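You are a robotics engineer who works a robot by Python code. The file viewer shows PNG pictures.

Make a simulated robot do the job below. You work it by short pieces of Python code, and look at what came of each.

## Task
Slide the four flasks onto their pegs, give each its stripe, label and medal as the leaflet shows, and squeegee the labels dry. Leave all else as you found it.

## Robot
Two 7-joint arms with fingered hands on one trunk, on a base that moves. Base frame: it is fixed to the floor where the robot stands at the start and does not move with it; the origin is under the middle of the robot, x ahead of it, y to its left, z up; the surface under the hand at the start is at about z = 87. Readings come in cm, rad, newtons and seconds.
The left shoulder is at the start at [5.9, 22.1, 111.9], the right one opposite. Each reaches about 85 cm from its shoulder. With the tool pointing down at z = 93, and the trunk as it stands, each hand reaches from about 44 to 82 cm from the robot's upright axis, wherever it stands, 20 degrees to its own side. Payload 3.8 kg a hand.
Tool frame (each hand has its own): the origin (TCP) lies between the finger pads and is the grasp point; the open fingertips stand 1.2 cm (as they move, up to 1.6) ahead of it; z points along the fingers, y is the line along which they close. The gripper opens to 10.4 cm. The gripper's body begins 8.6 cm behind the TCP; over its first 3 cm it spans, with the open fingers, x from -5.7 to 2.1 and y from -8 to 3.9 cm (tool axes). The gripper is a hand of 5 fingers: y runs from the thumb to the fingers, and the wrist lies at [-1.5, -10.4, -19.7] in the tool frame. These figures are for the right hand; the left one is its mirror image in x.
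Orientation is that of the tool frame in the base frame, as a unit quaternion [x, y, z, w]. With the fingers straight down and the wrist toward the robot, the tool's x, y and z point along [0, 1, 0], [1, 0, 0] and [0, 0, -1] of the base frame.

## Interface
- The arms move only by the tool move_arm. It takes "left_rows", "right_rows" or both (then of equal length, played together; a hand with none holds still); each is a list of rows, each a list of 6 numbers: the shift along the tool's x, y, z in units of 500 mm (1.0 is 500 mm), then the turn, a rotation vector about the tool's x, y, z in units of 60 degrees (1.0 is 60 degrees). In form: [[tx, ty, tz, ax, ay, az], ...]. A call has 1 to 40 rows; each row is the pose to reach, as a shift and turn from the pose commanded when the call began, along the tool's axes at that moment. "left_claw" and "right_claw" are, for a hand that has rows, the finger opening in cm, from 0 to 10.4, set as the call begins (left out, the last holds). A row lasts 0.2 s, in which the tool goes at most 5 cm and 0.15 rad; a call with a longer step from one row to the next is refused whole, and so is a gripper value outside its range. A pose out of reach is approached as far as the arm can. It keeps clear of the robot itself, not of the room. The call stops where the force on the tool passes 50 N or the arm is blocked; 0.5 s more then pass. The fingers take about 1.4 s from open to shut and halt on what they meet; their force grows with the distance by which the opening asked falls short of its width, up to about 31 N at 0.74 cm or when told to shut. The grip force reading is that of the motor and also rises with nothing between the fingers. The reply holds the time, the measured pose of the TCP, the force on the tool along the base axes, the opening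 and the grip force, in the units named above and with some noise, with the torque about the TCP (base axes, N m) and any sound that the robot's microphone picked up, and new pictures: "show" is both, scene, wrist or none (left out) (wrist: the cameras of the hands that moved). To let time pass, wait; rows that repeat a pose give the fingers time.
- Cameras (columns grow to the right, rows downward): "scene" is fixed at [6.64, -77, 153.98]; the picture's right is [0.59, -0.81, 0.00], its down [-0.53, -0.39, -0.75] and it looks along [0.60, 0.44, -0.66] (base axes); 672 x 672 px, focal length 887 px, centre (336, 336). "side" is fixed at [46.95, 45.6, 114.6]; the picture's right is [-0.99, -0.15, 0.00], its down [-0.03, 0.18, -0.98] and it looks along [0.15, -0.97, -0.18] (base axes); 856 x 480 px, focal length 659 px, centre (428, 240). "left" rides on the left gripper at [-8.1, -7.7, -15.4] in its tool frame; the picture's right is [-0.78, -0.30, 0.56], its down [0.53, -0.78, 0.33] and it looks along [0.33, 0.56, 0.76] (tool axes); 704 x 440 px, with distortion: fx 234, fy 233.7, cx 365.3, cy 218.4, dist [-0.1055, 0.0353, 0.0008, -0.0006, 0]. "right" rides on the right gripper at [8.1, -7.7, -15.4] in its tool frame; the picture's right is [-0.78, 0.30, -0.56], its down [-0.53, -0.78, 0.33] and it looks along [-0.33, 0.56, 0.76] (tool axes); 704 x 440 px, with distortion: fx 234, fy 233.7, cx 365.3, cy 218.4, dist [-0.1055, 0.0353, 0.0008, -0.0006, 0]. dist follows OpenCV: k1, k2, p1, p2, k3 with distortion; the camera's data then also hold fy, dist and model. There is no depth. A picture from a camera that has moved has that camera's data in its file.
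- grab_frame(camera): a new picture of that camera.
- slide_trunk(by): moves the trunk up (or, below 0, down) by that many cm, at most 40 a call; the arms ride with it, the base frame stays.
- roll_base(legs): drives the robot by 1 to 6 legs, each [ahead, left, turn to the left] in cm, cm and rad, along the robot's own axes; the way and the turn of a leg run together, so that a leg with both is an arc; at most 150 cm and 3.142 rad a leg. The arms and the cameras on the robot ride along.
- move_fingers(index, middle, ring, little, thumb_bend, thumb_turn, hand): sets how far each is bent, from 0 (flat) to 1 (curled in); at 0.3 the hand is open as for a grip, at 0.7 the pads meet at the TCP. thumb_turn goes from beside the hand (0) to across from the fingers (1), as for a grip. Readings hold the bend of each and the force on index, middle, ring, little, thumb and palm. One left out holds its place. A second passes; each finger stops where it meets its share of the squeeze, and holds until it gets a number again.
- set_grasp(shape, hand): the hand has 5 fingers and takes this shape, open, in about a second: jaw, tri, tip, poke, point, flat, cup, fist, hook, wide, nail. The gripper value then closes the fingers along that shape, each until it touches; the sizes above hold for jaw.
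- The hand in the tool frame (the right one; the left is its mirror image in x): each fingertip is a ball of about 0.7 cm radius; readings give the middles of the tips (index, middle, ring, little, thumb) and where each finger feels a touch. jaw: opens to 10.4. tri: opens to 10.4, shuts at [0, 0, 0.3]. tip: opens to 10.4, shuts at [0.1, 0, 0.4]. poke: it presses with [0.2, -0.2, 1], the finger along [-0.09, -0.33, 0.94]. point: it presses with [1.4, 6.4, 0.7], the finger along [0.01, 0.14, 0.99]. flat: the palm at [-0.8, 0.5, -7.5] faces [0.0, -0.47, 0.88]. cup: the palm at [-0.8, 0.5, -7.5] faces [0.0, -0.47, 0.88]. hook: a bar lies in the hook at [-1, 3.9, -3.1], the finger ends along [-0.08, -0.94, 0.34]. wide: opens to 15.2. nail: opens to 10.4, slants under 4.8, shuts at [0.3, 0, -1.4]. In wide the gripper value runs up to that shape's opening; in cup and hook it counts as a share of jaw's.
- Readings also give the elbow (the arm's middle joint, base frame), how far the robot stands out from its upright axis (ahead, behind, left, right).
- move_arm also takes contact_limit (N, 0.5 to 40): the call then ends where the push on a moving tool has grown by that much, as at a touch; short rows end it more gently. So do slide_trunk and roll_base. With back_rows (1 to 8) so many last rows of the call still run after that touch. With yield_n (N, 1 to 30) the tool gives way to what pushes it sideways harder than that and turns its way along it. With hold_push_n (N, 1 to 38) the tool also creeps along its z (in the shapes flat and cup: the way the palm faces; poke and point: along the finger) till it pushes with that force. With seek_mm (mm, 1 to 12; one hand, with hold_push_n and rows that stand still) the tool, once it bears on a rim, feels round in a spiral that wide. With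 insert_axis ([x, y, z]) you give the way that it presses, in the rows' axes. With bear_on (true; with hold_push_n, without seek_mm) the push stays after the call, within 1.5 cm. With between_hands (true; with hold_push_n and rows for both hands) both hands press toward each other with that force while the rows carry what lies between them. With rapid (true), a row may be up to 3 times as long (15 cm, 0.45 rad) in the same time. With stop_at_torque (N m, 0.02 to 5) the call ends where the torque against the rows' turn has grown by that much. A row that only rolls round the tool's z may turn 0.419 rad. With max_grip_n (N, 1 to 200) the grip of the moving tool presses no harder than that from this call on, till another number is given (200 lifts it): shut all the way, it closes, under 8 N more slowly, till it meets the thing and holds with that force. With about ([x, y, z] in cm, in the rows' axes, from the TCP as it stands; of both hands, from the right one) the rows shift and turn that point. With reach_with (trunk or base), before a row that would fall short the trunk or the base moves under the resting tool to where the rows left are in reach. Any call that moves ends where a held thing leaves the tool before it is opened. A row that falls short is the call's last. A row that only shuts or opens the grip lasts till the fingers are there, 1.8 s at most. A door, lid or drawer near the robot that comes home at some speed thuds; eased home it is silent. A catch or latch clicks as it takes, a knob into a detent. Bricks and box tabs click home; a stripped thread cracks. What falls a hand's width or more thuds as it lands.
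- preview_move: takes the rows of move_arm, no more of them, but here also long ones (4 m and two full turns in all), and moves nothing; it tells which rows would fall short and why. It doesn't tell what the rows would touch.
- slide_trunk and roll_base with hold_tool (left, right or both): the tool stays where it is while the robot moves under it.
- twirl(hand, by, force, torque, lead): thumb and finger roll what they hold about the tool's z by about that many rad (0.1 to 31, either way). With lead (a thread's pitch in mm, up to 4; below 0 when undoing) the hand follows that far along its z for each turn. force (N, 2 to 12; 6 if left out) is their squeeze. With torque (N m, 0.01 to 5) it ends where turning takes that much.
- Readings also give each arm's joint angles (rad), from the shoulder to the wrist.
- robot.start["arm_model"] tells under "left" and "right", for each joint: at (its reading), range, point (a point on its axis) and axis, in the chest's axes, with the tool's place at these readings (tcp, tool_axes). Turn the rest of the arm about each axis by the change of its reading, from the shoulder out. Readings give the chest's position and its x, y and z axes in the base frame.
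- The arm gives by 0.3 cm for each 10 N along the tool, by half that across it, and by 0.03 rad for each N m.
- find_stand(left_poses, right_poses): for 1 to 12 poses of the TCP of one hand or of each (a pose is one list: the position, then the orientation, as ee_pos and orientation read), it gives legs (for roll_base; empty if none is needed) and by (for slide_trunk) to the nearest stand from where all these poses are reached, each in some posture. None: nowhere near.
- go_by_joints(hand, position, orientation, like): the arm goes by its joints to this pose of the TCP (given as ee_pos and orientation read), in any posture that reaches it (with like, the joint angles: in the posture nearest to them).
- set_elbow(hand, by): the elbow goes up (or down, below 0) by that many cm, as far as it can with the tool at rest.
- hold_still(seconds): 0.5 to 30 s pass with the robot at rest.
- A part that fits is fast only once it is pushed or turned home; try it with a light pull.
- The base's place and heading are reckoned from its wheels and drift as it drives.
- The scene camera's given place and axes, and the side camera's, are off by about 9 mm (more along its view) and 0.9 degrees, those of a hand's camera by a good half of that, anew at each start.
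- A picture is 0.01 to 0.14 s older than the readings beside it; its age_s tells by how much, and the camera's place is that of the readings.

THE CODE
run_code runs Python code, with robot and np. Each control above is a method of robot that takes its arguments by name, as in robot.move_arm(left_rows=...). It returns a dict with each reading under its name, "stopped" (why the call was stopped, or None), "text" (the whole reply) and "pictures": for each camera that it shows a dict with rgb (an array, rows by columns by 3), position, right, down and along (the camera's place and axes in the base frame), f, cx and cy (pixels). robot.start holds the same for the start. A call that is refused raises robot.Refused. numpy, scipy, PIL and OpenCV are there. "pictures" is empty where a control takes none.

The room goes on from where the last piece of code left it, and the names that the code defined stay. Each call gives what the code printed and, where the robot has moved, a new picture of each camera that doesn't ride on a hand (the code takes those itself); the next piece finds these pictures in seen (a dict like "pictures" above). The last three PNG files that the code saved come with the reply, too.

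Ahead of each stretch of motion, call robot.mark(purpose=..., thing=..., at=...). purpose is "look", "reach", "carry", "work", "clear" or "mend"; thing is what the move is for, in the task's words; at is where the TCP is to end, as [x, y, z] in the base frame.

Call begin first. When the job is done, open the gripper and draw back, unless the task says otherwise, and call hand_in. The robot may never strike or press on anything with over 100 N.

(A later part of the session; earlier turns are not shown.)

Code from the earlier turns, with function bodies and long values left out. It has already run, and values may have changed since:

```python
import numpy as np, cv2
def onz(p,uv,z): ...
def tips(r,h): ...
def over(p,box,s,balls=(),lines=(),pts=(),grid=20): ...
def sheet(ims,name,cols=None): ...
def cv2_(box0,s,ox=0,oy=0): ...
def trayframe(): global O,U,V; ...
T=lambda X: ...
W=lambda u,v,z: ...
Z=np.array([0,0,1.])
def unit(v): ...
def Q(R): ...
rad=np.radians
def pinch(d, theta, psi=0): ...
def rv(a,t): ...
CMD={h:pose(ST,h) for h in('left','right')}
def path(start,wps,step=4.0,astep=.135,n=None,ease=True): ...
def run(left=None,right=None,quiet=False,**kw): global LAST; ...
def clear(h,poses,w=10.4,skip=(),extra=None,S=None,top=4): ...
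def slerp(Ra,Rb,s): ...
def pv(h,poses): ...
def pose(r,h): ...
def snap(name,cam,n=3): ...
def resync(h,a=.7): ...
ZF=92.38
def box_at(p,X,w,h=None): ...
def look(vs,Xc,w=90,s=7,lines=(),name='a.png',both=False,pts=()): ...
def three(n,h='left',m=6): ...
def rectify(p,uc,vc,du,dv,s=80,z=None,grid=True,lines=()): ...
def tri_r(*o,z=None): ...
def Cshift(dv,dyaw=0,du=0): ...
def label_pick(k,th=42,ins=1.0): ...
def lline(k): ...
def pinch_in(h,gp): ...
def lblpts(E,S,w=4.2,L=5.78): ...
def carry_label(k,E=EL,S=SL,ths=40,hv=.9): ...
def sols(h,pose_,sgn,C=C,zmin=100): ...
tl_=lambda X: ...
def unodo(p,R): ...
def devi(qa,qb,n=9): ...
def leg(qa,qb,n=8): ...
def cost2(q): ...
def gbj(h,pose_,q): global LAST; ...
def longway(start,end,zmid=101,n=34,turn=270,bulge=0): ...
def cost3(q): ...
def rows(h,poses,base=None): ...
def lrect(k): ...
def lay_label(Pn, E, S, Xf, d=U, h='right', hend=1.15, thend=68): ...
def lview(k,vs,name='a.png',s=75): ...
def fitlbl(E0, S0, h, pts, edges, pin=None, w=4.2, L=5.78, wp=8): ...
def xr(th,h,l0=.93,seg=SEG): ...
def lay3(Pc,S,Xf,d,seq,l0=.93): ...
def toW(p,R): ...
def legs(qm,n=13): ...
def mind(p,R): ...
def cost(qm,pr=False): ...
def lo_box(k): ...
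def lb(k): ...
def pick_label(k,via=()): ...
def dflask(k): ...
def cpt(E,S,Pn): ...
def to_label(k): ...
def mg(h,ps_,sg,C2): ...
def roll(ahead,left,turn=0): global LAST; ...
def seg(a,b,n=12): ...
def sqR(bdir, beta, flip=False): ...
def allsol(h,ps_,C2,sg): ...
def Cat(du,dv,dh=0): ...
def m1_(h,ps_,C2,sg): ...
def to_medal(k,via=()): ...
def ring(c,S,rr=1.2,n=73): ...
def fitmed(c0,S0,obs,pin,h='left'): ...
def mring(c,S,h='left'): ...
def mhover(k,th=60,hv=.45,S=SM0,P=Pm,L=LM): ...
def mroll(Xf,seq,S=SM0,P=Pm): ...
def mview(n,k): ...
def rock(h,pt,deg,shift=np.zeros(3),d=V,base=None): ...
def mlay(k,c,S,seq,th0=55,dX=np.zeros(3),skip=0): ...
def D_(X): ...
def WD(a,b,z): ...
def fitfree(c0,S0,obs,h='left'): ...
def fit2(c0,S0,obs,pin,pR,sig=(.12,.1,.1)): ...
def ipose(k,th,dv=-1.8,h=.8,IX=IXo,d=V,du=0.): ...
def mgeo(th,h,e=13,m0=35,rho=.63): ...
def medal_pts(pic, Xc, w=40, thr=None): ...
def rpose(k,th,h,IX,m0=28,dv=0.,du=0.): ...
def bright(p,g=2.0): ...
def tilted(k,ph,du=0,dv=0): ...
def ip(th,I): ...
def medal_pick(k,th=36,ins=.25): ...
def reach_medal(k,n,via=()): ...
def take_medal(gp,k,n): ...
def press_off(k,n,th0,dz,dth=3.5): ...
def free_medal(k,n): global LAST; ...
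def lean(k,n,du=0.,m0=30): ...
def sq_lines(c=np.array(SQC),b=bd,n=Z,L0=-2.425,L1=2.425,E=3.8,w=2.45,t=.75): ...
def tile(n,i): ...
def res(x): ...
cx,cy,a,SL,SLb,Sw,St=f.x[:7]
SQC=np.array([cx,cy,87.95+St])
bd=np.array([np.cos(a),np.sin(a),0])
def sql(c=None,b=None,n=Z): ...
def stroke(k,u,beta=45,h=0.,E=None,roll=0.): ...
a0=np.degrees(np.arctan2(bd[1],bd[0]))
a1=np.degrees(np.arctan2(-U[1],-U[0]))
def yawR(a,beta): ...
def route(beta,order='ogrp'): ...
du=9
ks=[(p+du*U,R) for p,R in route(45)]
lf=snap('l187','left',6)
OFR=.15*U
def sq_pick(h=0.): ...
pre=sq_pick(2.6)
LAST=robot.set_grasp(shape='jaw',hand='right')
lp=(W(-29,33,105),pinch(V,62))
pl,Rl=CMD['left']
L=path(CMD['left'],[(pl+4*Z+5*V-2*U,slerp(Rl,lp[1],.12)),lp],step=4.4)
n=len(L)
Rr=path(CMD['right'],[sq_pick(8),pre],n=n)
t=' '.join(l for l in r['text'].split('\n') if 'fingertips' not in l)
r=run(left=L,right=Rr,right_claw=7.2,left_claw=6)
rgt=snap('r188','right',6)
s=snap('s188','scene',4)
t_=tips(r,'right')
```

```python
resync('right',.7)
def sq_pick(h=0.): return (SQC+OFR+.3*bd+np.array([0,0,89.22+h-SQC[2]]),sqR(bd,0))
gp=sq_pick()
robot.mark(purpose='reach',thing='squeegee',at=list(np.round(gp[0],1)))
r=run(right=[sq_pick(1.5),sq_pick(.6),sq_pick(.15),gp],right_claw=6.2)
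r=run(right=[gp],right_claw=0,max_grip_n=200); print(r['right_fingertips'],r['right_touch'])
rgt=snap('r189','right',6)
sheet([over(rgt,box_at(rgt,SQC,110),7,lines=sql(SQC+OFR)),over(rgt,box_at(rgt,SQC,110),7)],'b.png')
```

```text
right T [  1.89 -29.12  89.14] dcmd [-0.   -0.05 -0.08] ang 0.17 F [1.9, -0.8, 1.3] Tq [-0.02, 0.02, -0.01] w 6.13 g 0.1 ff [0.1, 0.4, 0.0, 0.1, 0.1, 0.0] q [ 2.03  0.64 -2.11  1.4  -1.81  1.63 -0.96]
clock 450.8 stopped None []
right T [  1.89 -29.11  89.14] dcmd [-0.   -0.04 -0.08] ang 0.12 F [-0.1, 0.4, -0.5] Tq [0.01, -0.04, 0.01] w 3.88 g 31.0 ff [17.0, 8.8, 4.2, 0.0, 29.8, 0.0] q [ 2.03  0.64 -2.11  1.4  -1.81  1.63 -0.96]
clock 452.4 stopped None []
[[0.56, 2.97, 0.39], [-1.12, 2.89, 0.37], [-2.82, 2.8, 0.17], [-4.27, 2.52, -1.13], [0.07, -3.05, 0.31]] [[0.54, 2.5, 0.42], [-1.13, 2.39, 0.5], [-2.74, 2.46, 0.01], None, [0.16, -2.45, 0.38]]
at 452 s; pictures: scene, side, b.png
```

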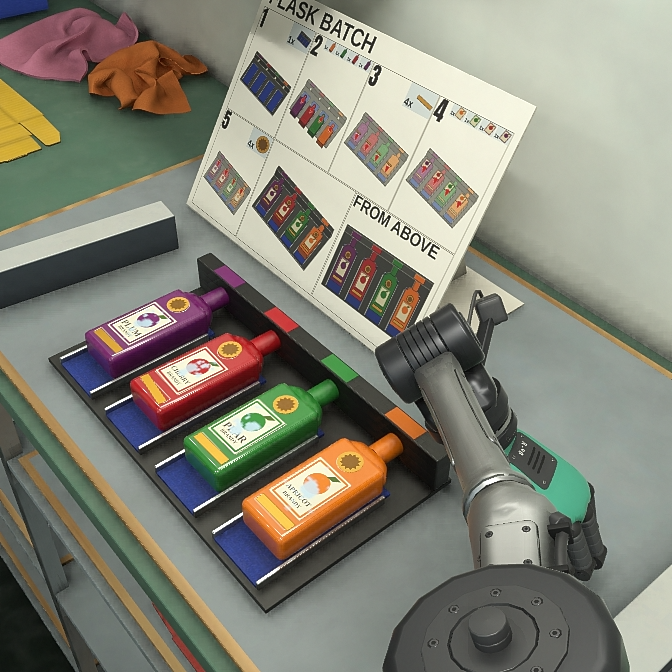

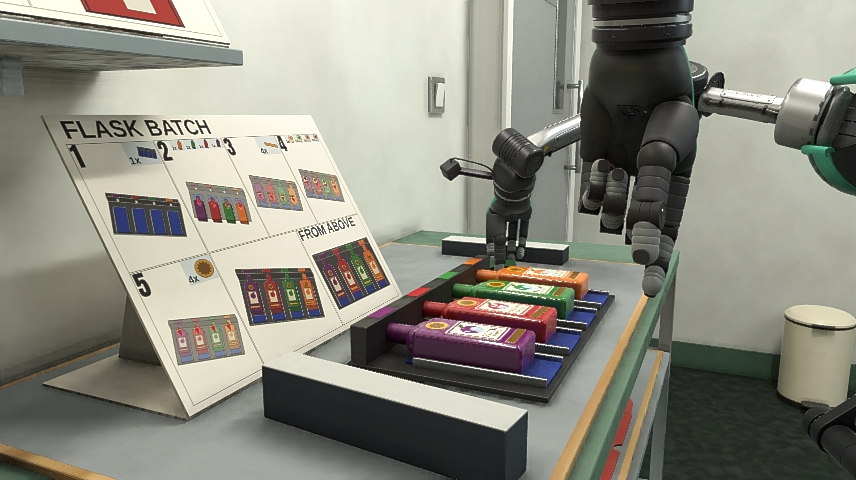

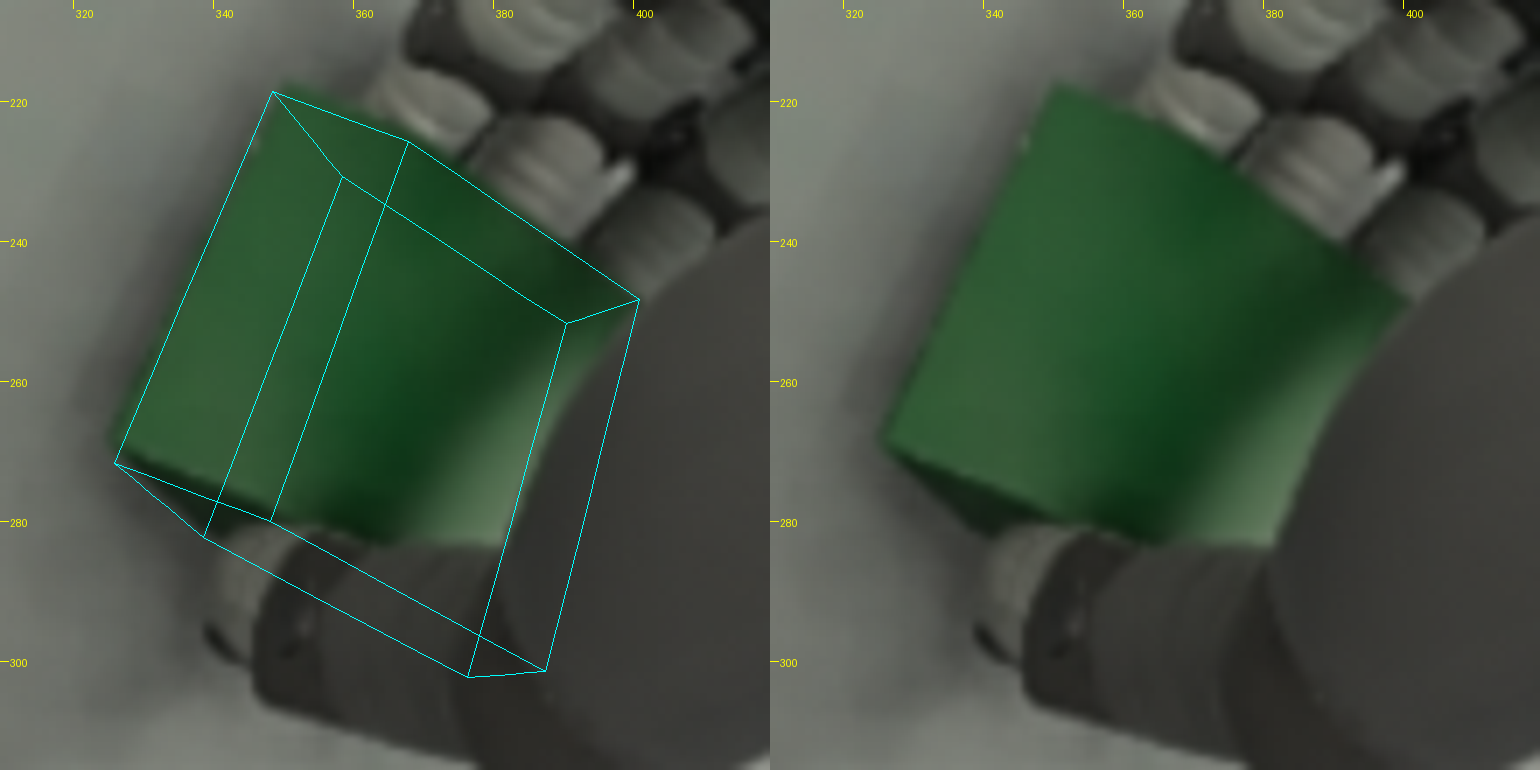

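```python
b_=box_at(rgt,SQC,110); c=cv2_(b_[:2],7,770)
pR=pose(LAST,'right'); Ea=[pR[1].T@(onz(rgt,c(*x),88.68)-pR[0]) for x in ((1053,81),(879,439))]; print(np.round(Ea,2))
SQ_GP=CMD['right']
EDG=np.array([(Ea[0][0]+Ea[1][0])/2,(Ea[0][1]+Ea[1][1])/2,.5]); ye=unit(Ea[0]-Ea[1]); print(EDG,np.degrees(np.arctan2(ye[0],ye[1])))
SE=np.c_[np.cross(ye,[0,0,1.]),ye,[0,0,1.]]   # squeegee axes in the tool frame
def stroke(k,u,beta=45,h=0.,roll=0.,dv=0.):
    R=rv(U,rad(roll))[0]@sqR(-U,beta)@SE.T; return (W(u,LV[k]+dv,ZF+h)+OFR-R@EDG,R)
LV={'p':14.05,'r':4.72,'g':-4.85,'o':-14.2}
pk=CMD['right']; s0=stroke('o',-13.9,h=1.2); ks=[(pk[0]+2.5*Z,pk[1])]
for f_,zz in ((.2,96.5),(.45,99),(.75,99)):
    X=pk[0]+(s0[0]-pk[0])*f_; X[2]=zz; ks.append((X,yawR(a0+(a1-a0)*f_,45*f_**2)))
ks.append(s0)
ps=path(pk,ks,step=3.5,astep=.14)
sqp=np.array([[x,y,z,0.] for x in(-3,2.4) for y in(-2.5,2.5) for z in ((-.25,1.25) if x<0 else (.5,))])
clear('right',ps[2:],w=5,skip=('squeegee',),extra=sqp); t=pv('right',ps); print(len(ps),t[:300]); assert 'every row' in t
robot.mark(purpose='carry',thing='squeegee',at=list(np.round(s0[0],1)))
r=run(right=ps); print(r['right_fingertips'],r['right_touch'])
vs=three('190','right',6)
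def held(pR=None):
    p,R=pR or pose(LAST,'right'); Rs=R@SE; return sq_lines(p+R@EDG-SL*Rs[:,0],Rs[:,0],-Rs[:,2],-SL,SL-SLb,SL,Sw,St)
cv=look(list(vs),W(-13,-14.2,94),w=100,s=6,lines=held(),both=True)
```

```text
[[ 2.36  2.65  0.46]
 [ 2.59 -2.32  0.47]]
[2.47 0.17 0.5 ] -2.6785128892310044
clear right 21 rows [(1.2, 'fo', 20, (2.4, 2.5, 0.5)), (3.71, 'fg', 20, (0.6, 3.2, 0.3)), (3.88, 'tray', 20, (2.4, 2.5, 0.5)), (4.75, 'wall', 2, (2.4, -2.5, 0.5))]
23 every row is in reach
right T [-12.34 -14.21  95.5 ] dcmd [ 0.02  0.04 -0.19] ang 0.2 F [-0.3, -0.4, -0.2] Tq [0.01, -0.01, -0.02] w 3.79 g 30.7 ff [17.5, 8.6, 3.6, 0.0, 29.6, 0.1] q [ 2.3   1.04 -2.19  2.33 -2.38  0.7  -2.96]
clock 457.6 stopped None []
[[0.67, 2.92, 0.42], [-0.98, 2.87, 0.4], [-2.69, 2.85, 0.0], [-4.23, 2.43, -1.22], [0.07, -3.05, 0.31]] [[0.69, 2.54, 0.34], [-0.99, 2.44, 0.35], [-2.76, 2.27, -0.03], None, [0.02, -2.48, 0.34]]
at 458 s; pictures: scene, side, a.png
```

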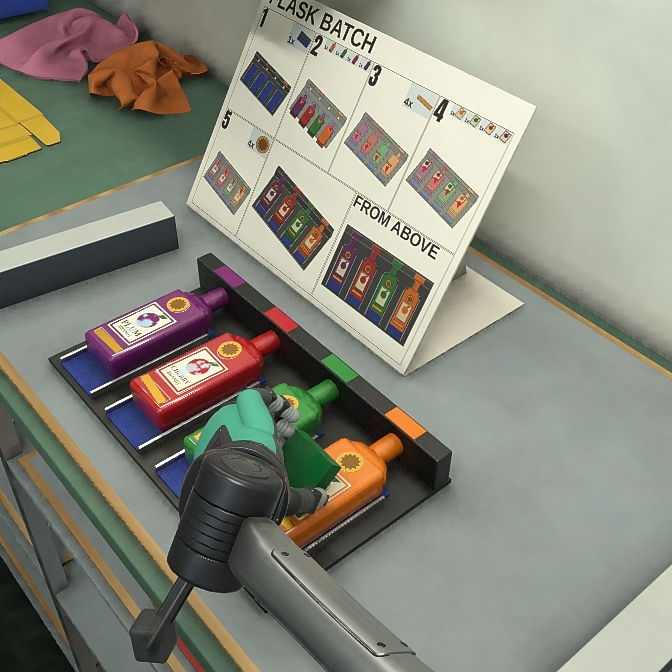

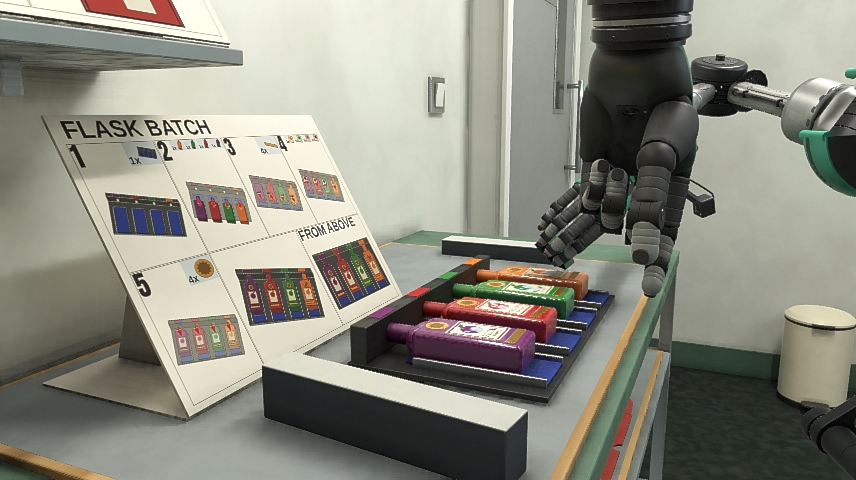

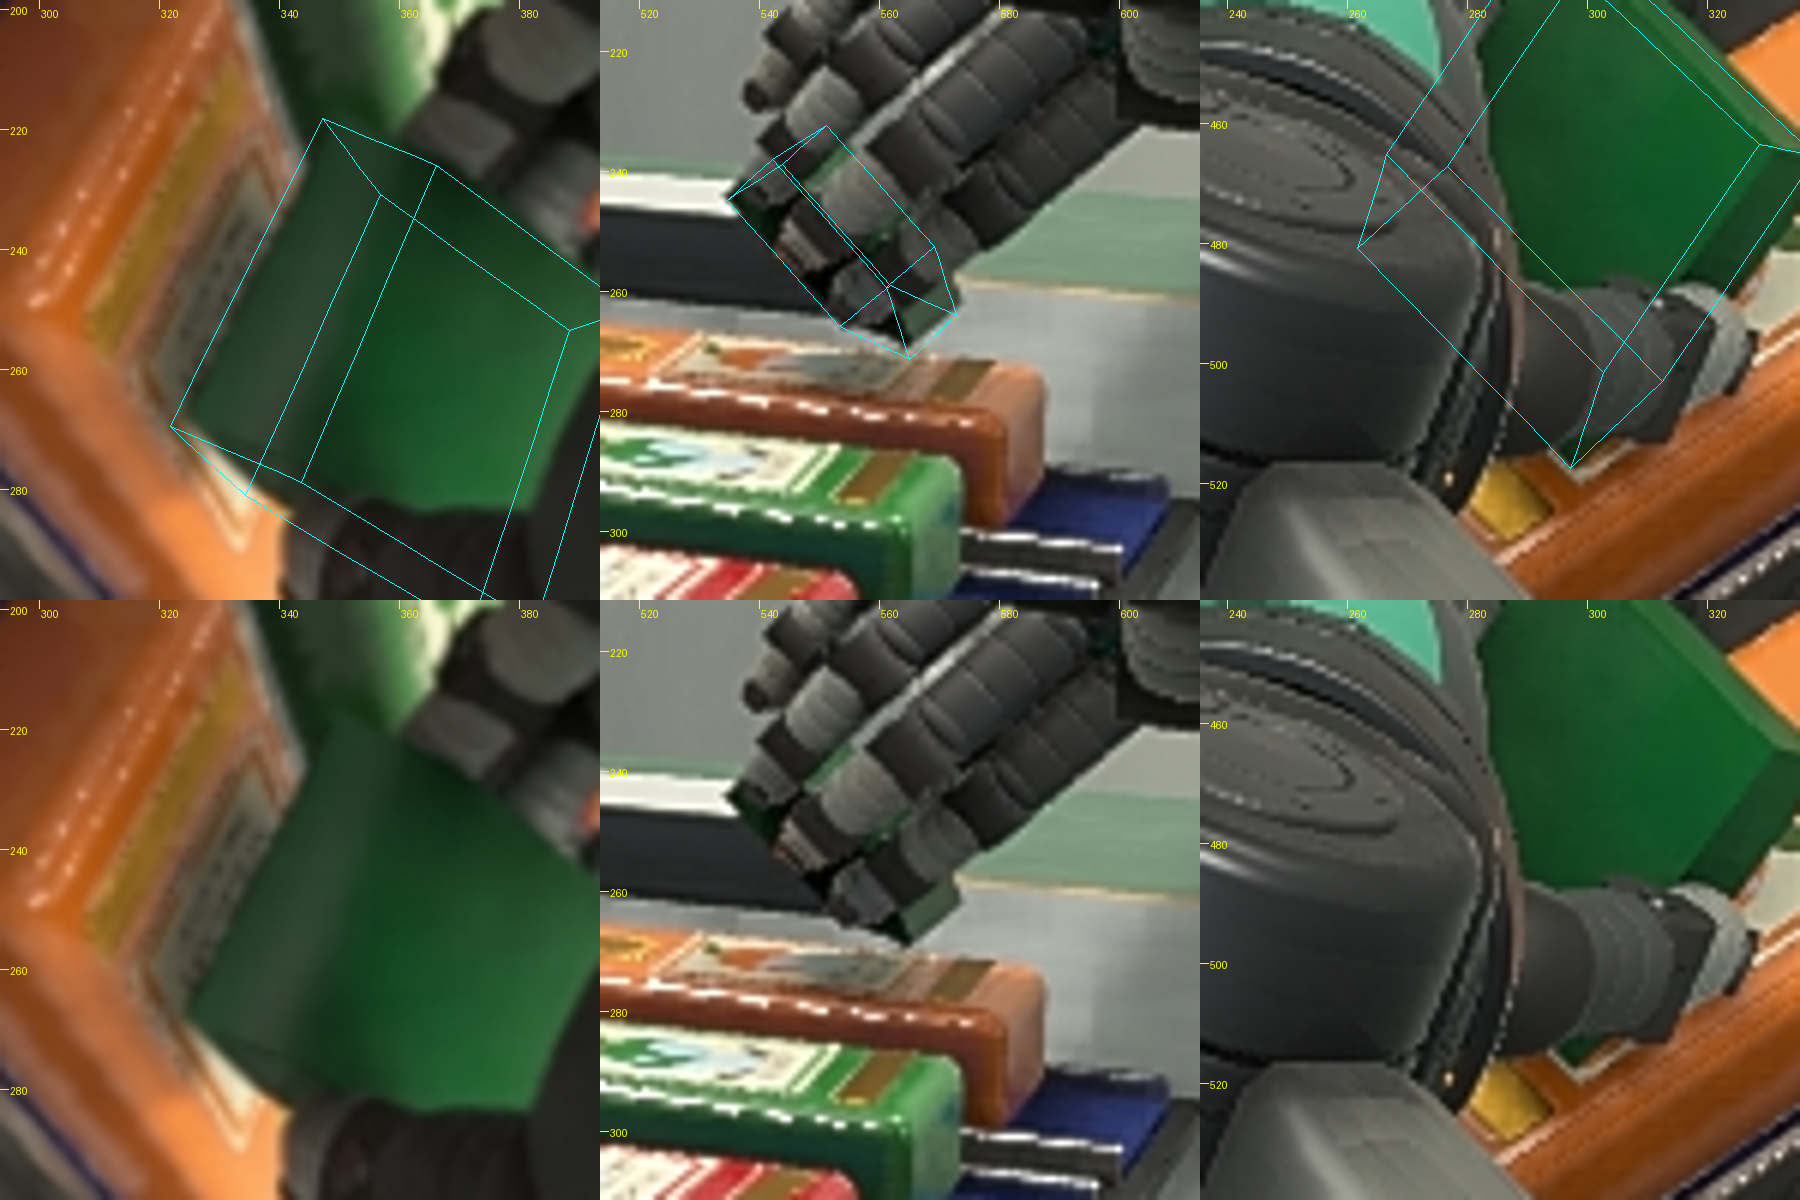

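```python
F0=np.array(robot.hold_still(seconds=.5)['right_mean force']) if False else np.zeros(3)
ps=[stroke('o',-13.9,h=h) for h in (.7,.3,.05,-.12,-.25)]
robot.mark(purpose='work',thing='apricot label',at=list(np.round(ps[-1][0],1)))
r=run(right=ps,contact_limit=4); print(r['right_fingertips'],r.get('right_mean force'))
def bear(r):
    p,R=pose(r,'right'); F=np.array(r.get('right_mean force') or r['right_wrist_force']); M=np.array(r['right_wrist_torque'])*100; e=R@EDG
    Mr=M-np.cross(e,F); print('edge',T(p+e).round(2),'F uvz',np.round([F@U,F@V,F[2]],1),'contact offset v',((Mr@U)/max(F[2],.5)).round(2))
bear(r)
vs=three('191','right',6)
cv=look([bright(x,1.4) for x in vs],W(-13,-14.2,93),w=75,s=8,lines=held(),both=True)
```

```text
(resynced right )
right T [-12.24 -14.21  94.23] dcmd [0. 0. 0.] ang 0.0 F [0.9, -0.4, 2.0] Tq [-0.02, 0.04, 0.0] w 3.79 g 31.1 ff [17.4, 8.8, 3.9, 0.1, 30.0, 0.0] q [ 2.26  1.03 -2.19  2.33 -2.44  0.7  -2.93]
clock 459.4 stopped stopped in row 5 (right hand): the force on the tool changed by as much as was asked; the commanded pose now lies on the row's line, as far along as the tool got []
[[0.67, 2.92, 0.42], [-0.98, 2.87, 0.4], [-2.69, 2.85, 0.0], [-4.23, 2.43, -1.22], [-0.03, -2.98, 0.39]] None
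edge [-13.63 -14.15  92.12] F uvz [ 1.  -0.2  2. ] contact offset v -1.39
at 459 s; pictures: scene, side, a.png
```

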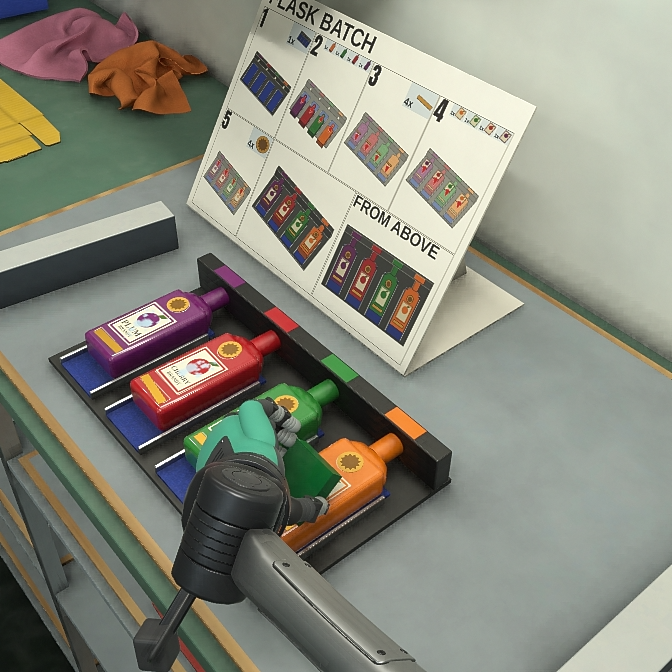

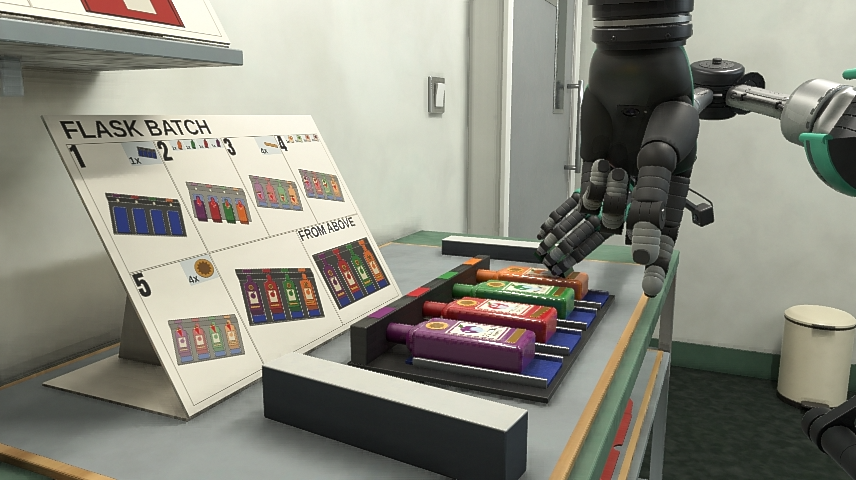

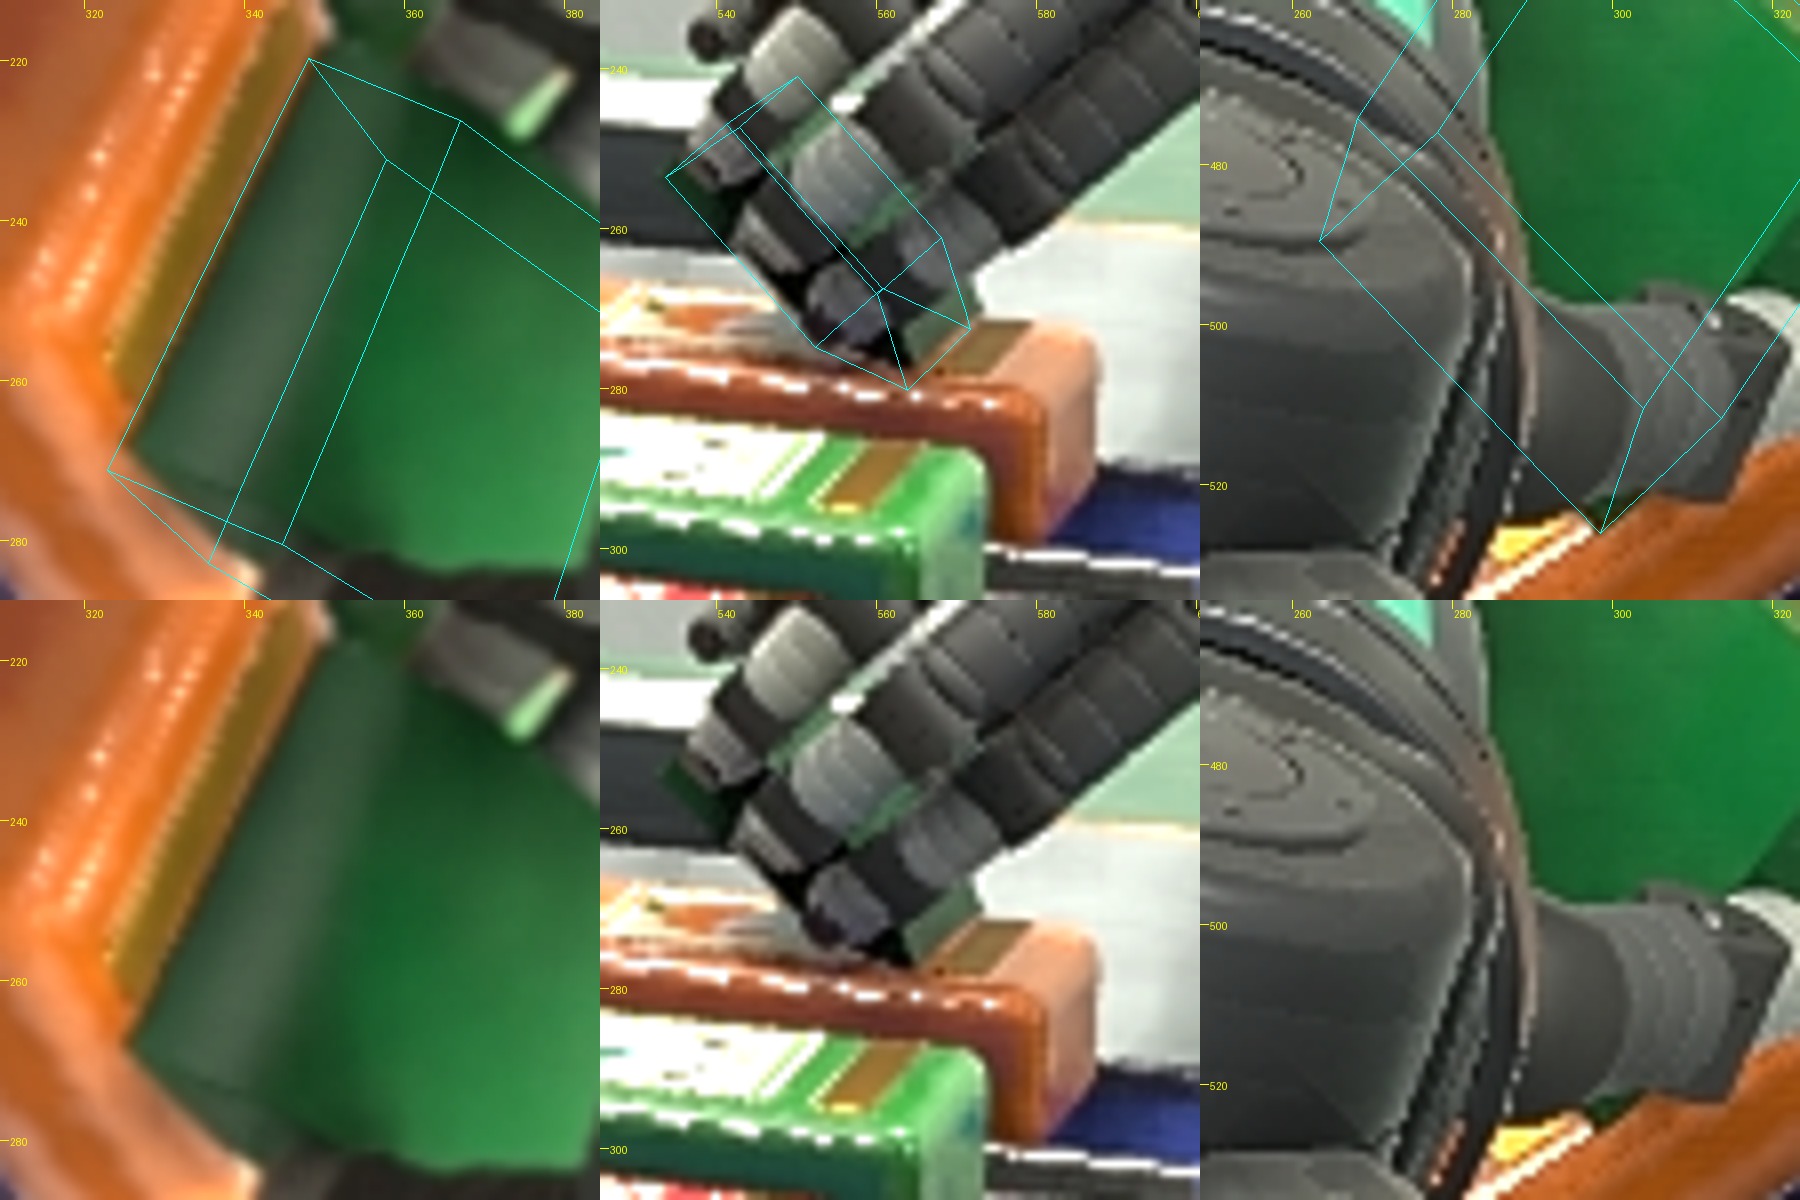

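```python
def wipe(dist,N=6,roll=0.,step=.75):
    p0,R0=CMD['right']; e0=p0+R0@EDG; R=rv(U,rad(roll))[0]@R0
    n=int(np.ceil(dist/step)); ds=np.r_[0,0,.3,np.linspace(.3,dist,n)[1:]]
    ps=[(e0+x*U-R@EDG,R) for x in ds]
    robot.mark(purpose='work',thing='label',at=list(np.round(ps[-1][0],1)))
    r=run(right=ps,hold_push_n=N,insert_axis=list(map(float,R0.T@-Z))); bear(r); print(r['right_fingertips']); return r
try:
    r=wipe(6.9,roll=-.6)
    print([l for l in r['text'].split('\n') if 'push' in l.lower() or 'crep' in l.lower()])
    vs=three('192','right',6)
    cv=look([bright(x,1.3) for x in vs],W(-9.5,-14.2,93),w=100,s=6,lines=held(),both=True)
except robot.Refused as e: print('refused',e)
```

```text
(resynced right )
right T [ -5.79 -14.01  94.09] dcmd [0. 0. 0.] ang 0.0 F [-2.1, 1.6, 4.8] Tq [0.08, 0.14, 0.04] w 3.79 g 31.6 ff [18.8, 8.4, 3.0, 0.0, 30.4, 0.1] q [ 2.32  0.93 -2.29  2.09 -2.31  0.51 -3.03]
clock 462.4 stopped None []
edge [ -7.19 -13.97  91.99] F uvz [-2.4  1.   4.8] contact offset v 0.37
[[0.67, 2.92, 0.42], [-0.98, 2.87, 0.4], [-2.76, 2.7, 0.12], [-4.23, 2.43, -1.22], [0.16, -3.05, 0.27]]
[]
at 462 s; pictures: scene, side, a.png
```

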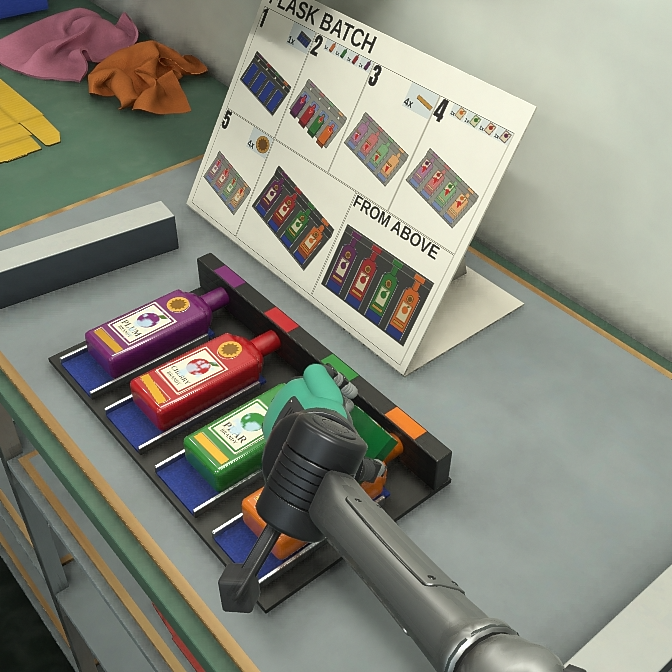

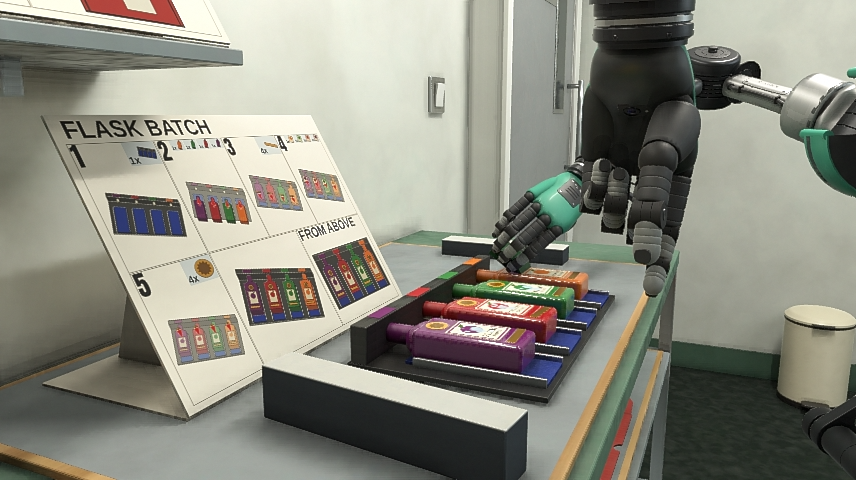

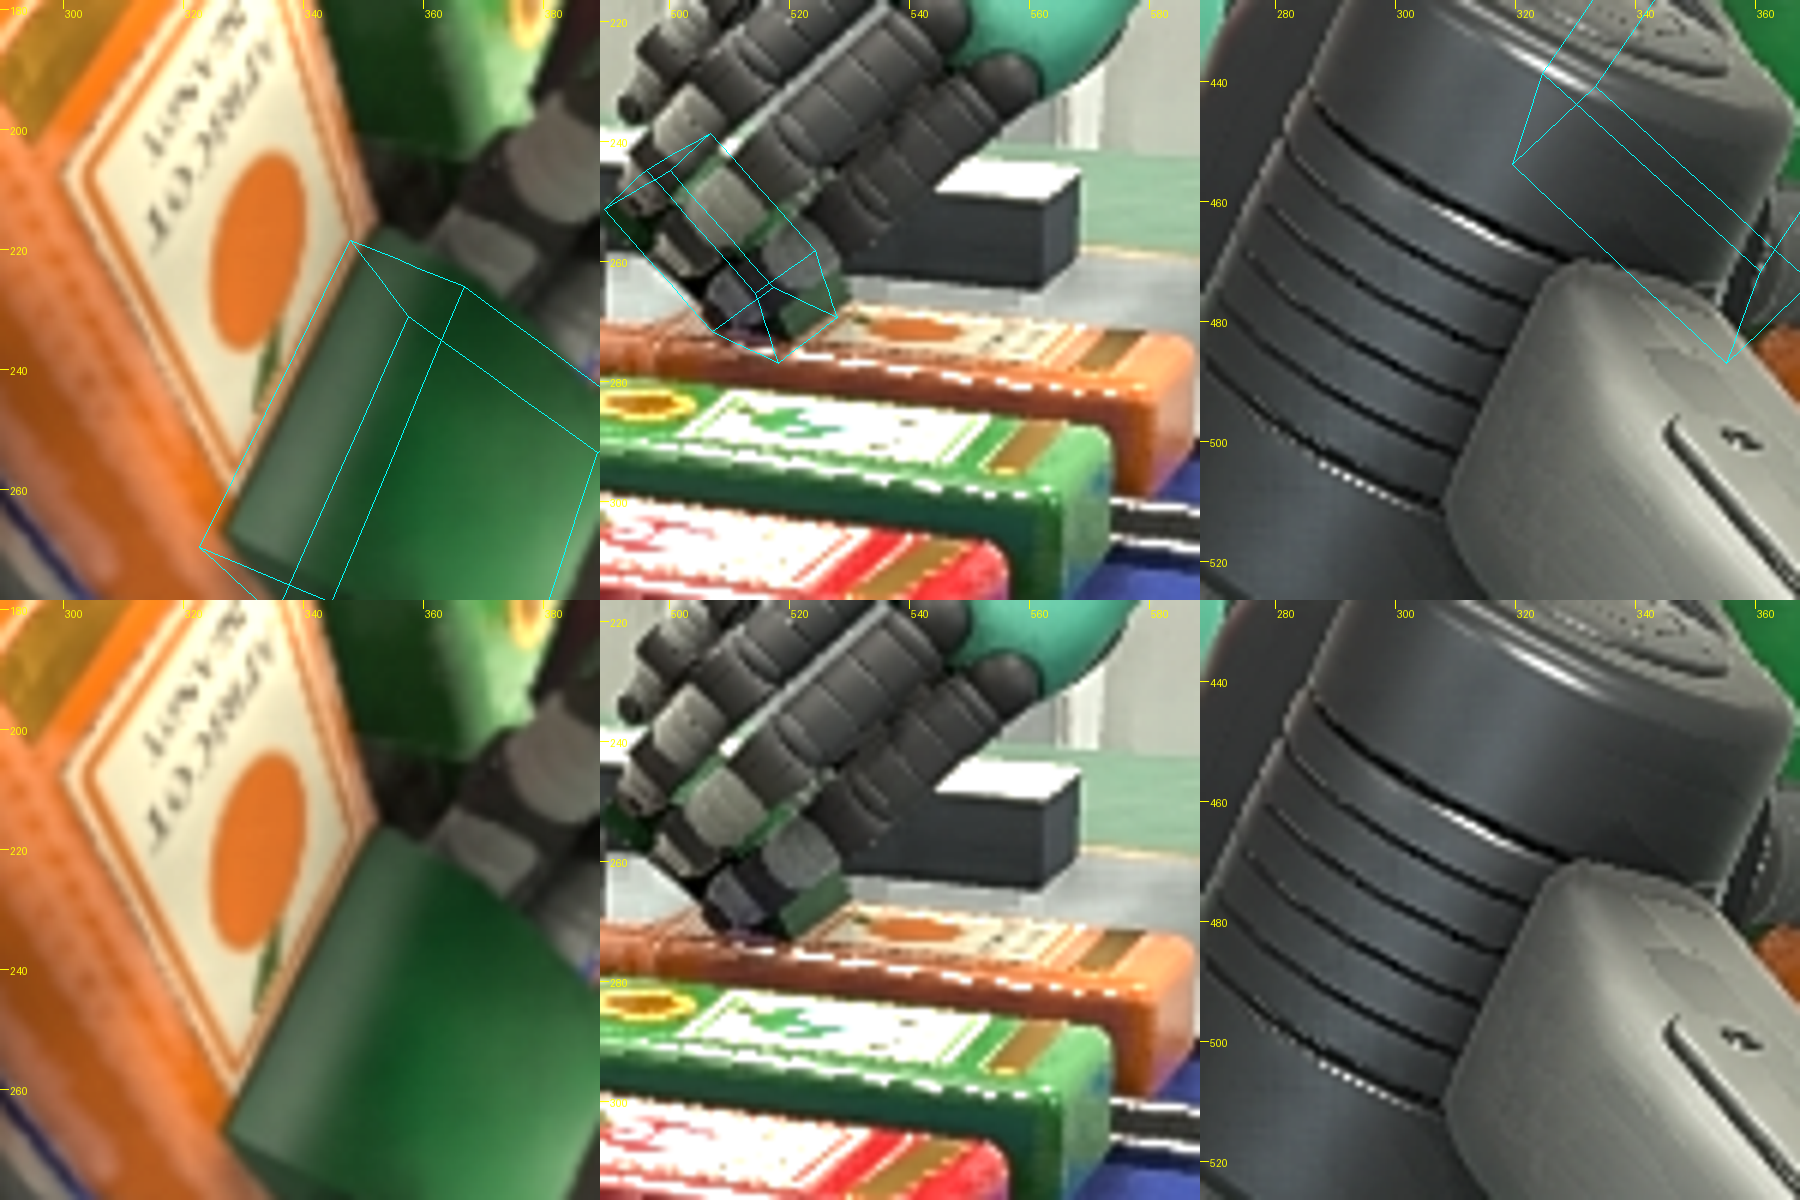

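```python
rg=vs[0]; pR=pose(LAST,'right')
for z in (ZF,ZF-.15):
    Xe=[onz(rg,cv[0](*x),z) for x in ((380,826),(226,1130))]; print([T(x).round(2) for x in Xe],[(pR[1].T@(x-pR[0])).round(2) for x in Xe])
print('label corner',T(onz(rg,cv[0](60,778),ZF)),T(onz(rg,cv[0](236,1100),ZF)))
p0,R0=CMD['right']
print(pv('right',[(p0+.3*U,R0),(p0+.6*U,R0),(p0+.8*U+1*Z,R0)])[:400])
ks=[(p0+.6*U,R0),(p0+.8*U+1.2*Z,R0)]
for k in 'grp': ks+=[stroke(k,-13.8,h=1.2,roll=-.6),stroke(k,-13.8,roll=-.6),stroke(k,-10,roll=-.6),stroke(k,-6.6,roll=-.6),stroke(k,-6.6,h=1.2,roll=-.6)]
print(pv('right',ks)[:600])
```

```text
[array([ -7.39, -11.29,  92.38]), array([ -7.52, -16.28,  92.38])] [array([2.19, 2.83, 0.07]), array([ 2.54, -2.14,  0.  ])]
[array([ -7.08, -11.07,  92.23]), array([ -7.22, -16.16,  92.23])] [array([2.07, 3.05, 0.39]), array([ 2.43, -2.02,  0.32])]
label corner [-13.52 -16.    92.38] [ -7.63 -15.92  92.38]
every row is in reach
every row is in reach
at 462 s; pictures: scene, side
```

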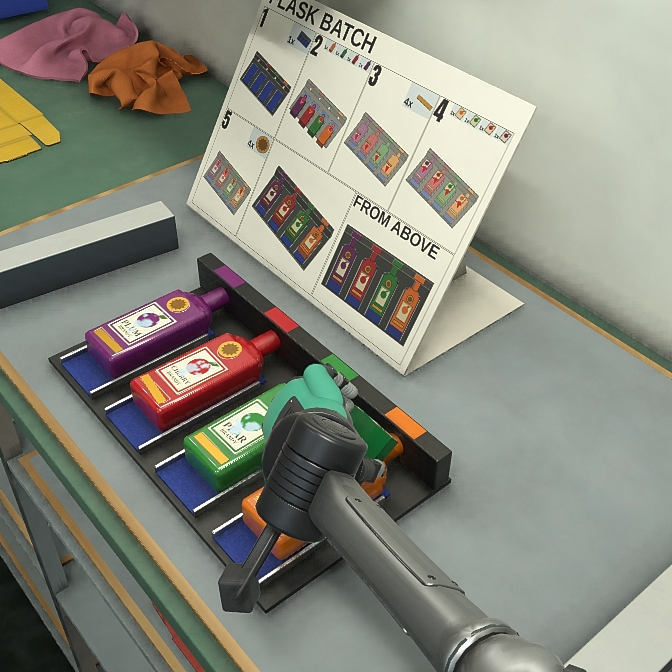

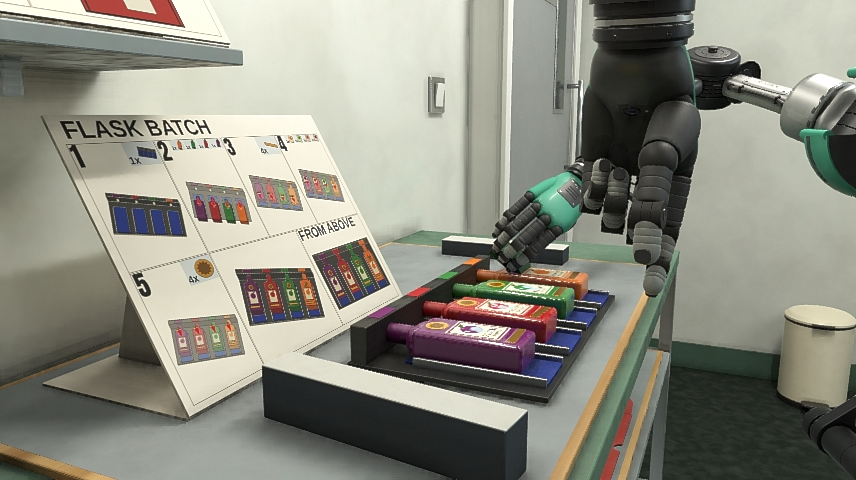

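```python
EDG=np.array([2.38,.25,.2]); ye=unit(np.array([-np.sin(rad(3.4)),np.cos(rad(3.4)),0])); SE=np.c_[np.cross(ye,[0,0,1.]),ye,[0,0,1.]]
OFR=.05*U+.15*V
p0,R0=CMD['right']; s0=stroke('g',-13.85,beta=51,h=1.3,roll=-.3)
ps=[(p0+.25*U,R0),(p0+.5*U,R0),(p0+.65*U+.6*Z,R0)]; ps+=path(ps[-1],[((p0+s0[0])/2+1.7*Z,slerp(R0,s0[1],.5)),s0],step=3.2)
clear('right',ps[3:],w=5,skip=('squeegee',),extra=sqp); t=pv('right',ps); assert 'every row' in t,t
robot.mark(purpose='carry',thing='squeegee',at=list(np.round(s0[0],1)))
r=run(right=ps); resync('right',.8)
vs=three('193','right',6)
cv=look([bright(x,1.4) for x in vs],W(-13,-4.8,93.6),w=100,s=6,lines=held(),both=True)
sheet([rectify(vs[2],-10.5,-14.2,13,6.5,70,z=ZF+.05),rectify(bright(vs[0],1.3),-10.5,-14.2,13,6.5,70,z=ZF+.05),rectify(vs[1],-10.5,-14.2,13,6.5,70,z=ZF+.05)],'b.png')
```

```text
clear right 6 rows [(1.01, 'fg', 5, (2.4, 2.5, 0.5)), (1.05, 'fo', 0, (2.4, -2.5, 0.5)), (3.36, 'no', 0, (0.0, -3.2, 0.2)), (3.53, 'tray', 0, (2.4, 2.5, 0.5))]
right T [-12.2   -5.2   95.53] dcmd [ 0.14 -0.46 -0.13] ang 0.39 F [-0.8, 0.3, 0.3] Tq [0.0, 0.02, -0.03] w 3.78 g 31.3 ff [18.1, 8.4, 3.6, 0.0, 30.3, 0.0] q [ 2.23  0.65 -2.13  2.16 -2.54  0.81 -2.68]
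clock 465.4 stopped None []
at 465 s; pictures: scene, side, a.png, b.png
```

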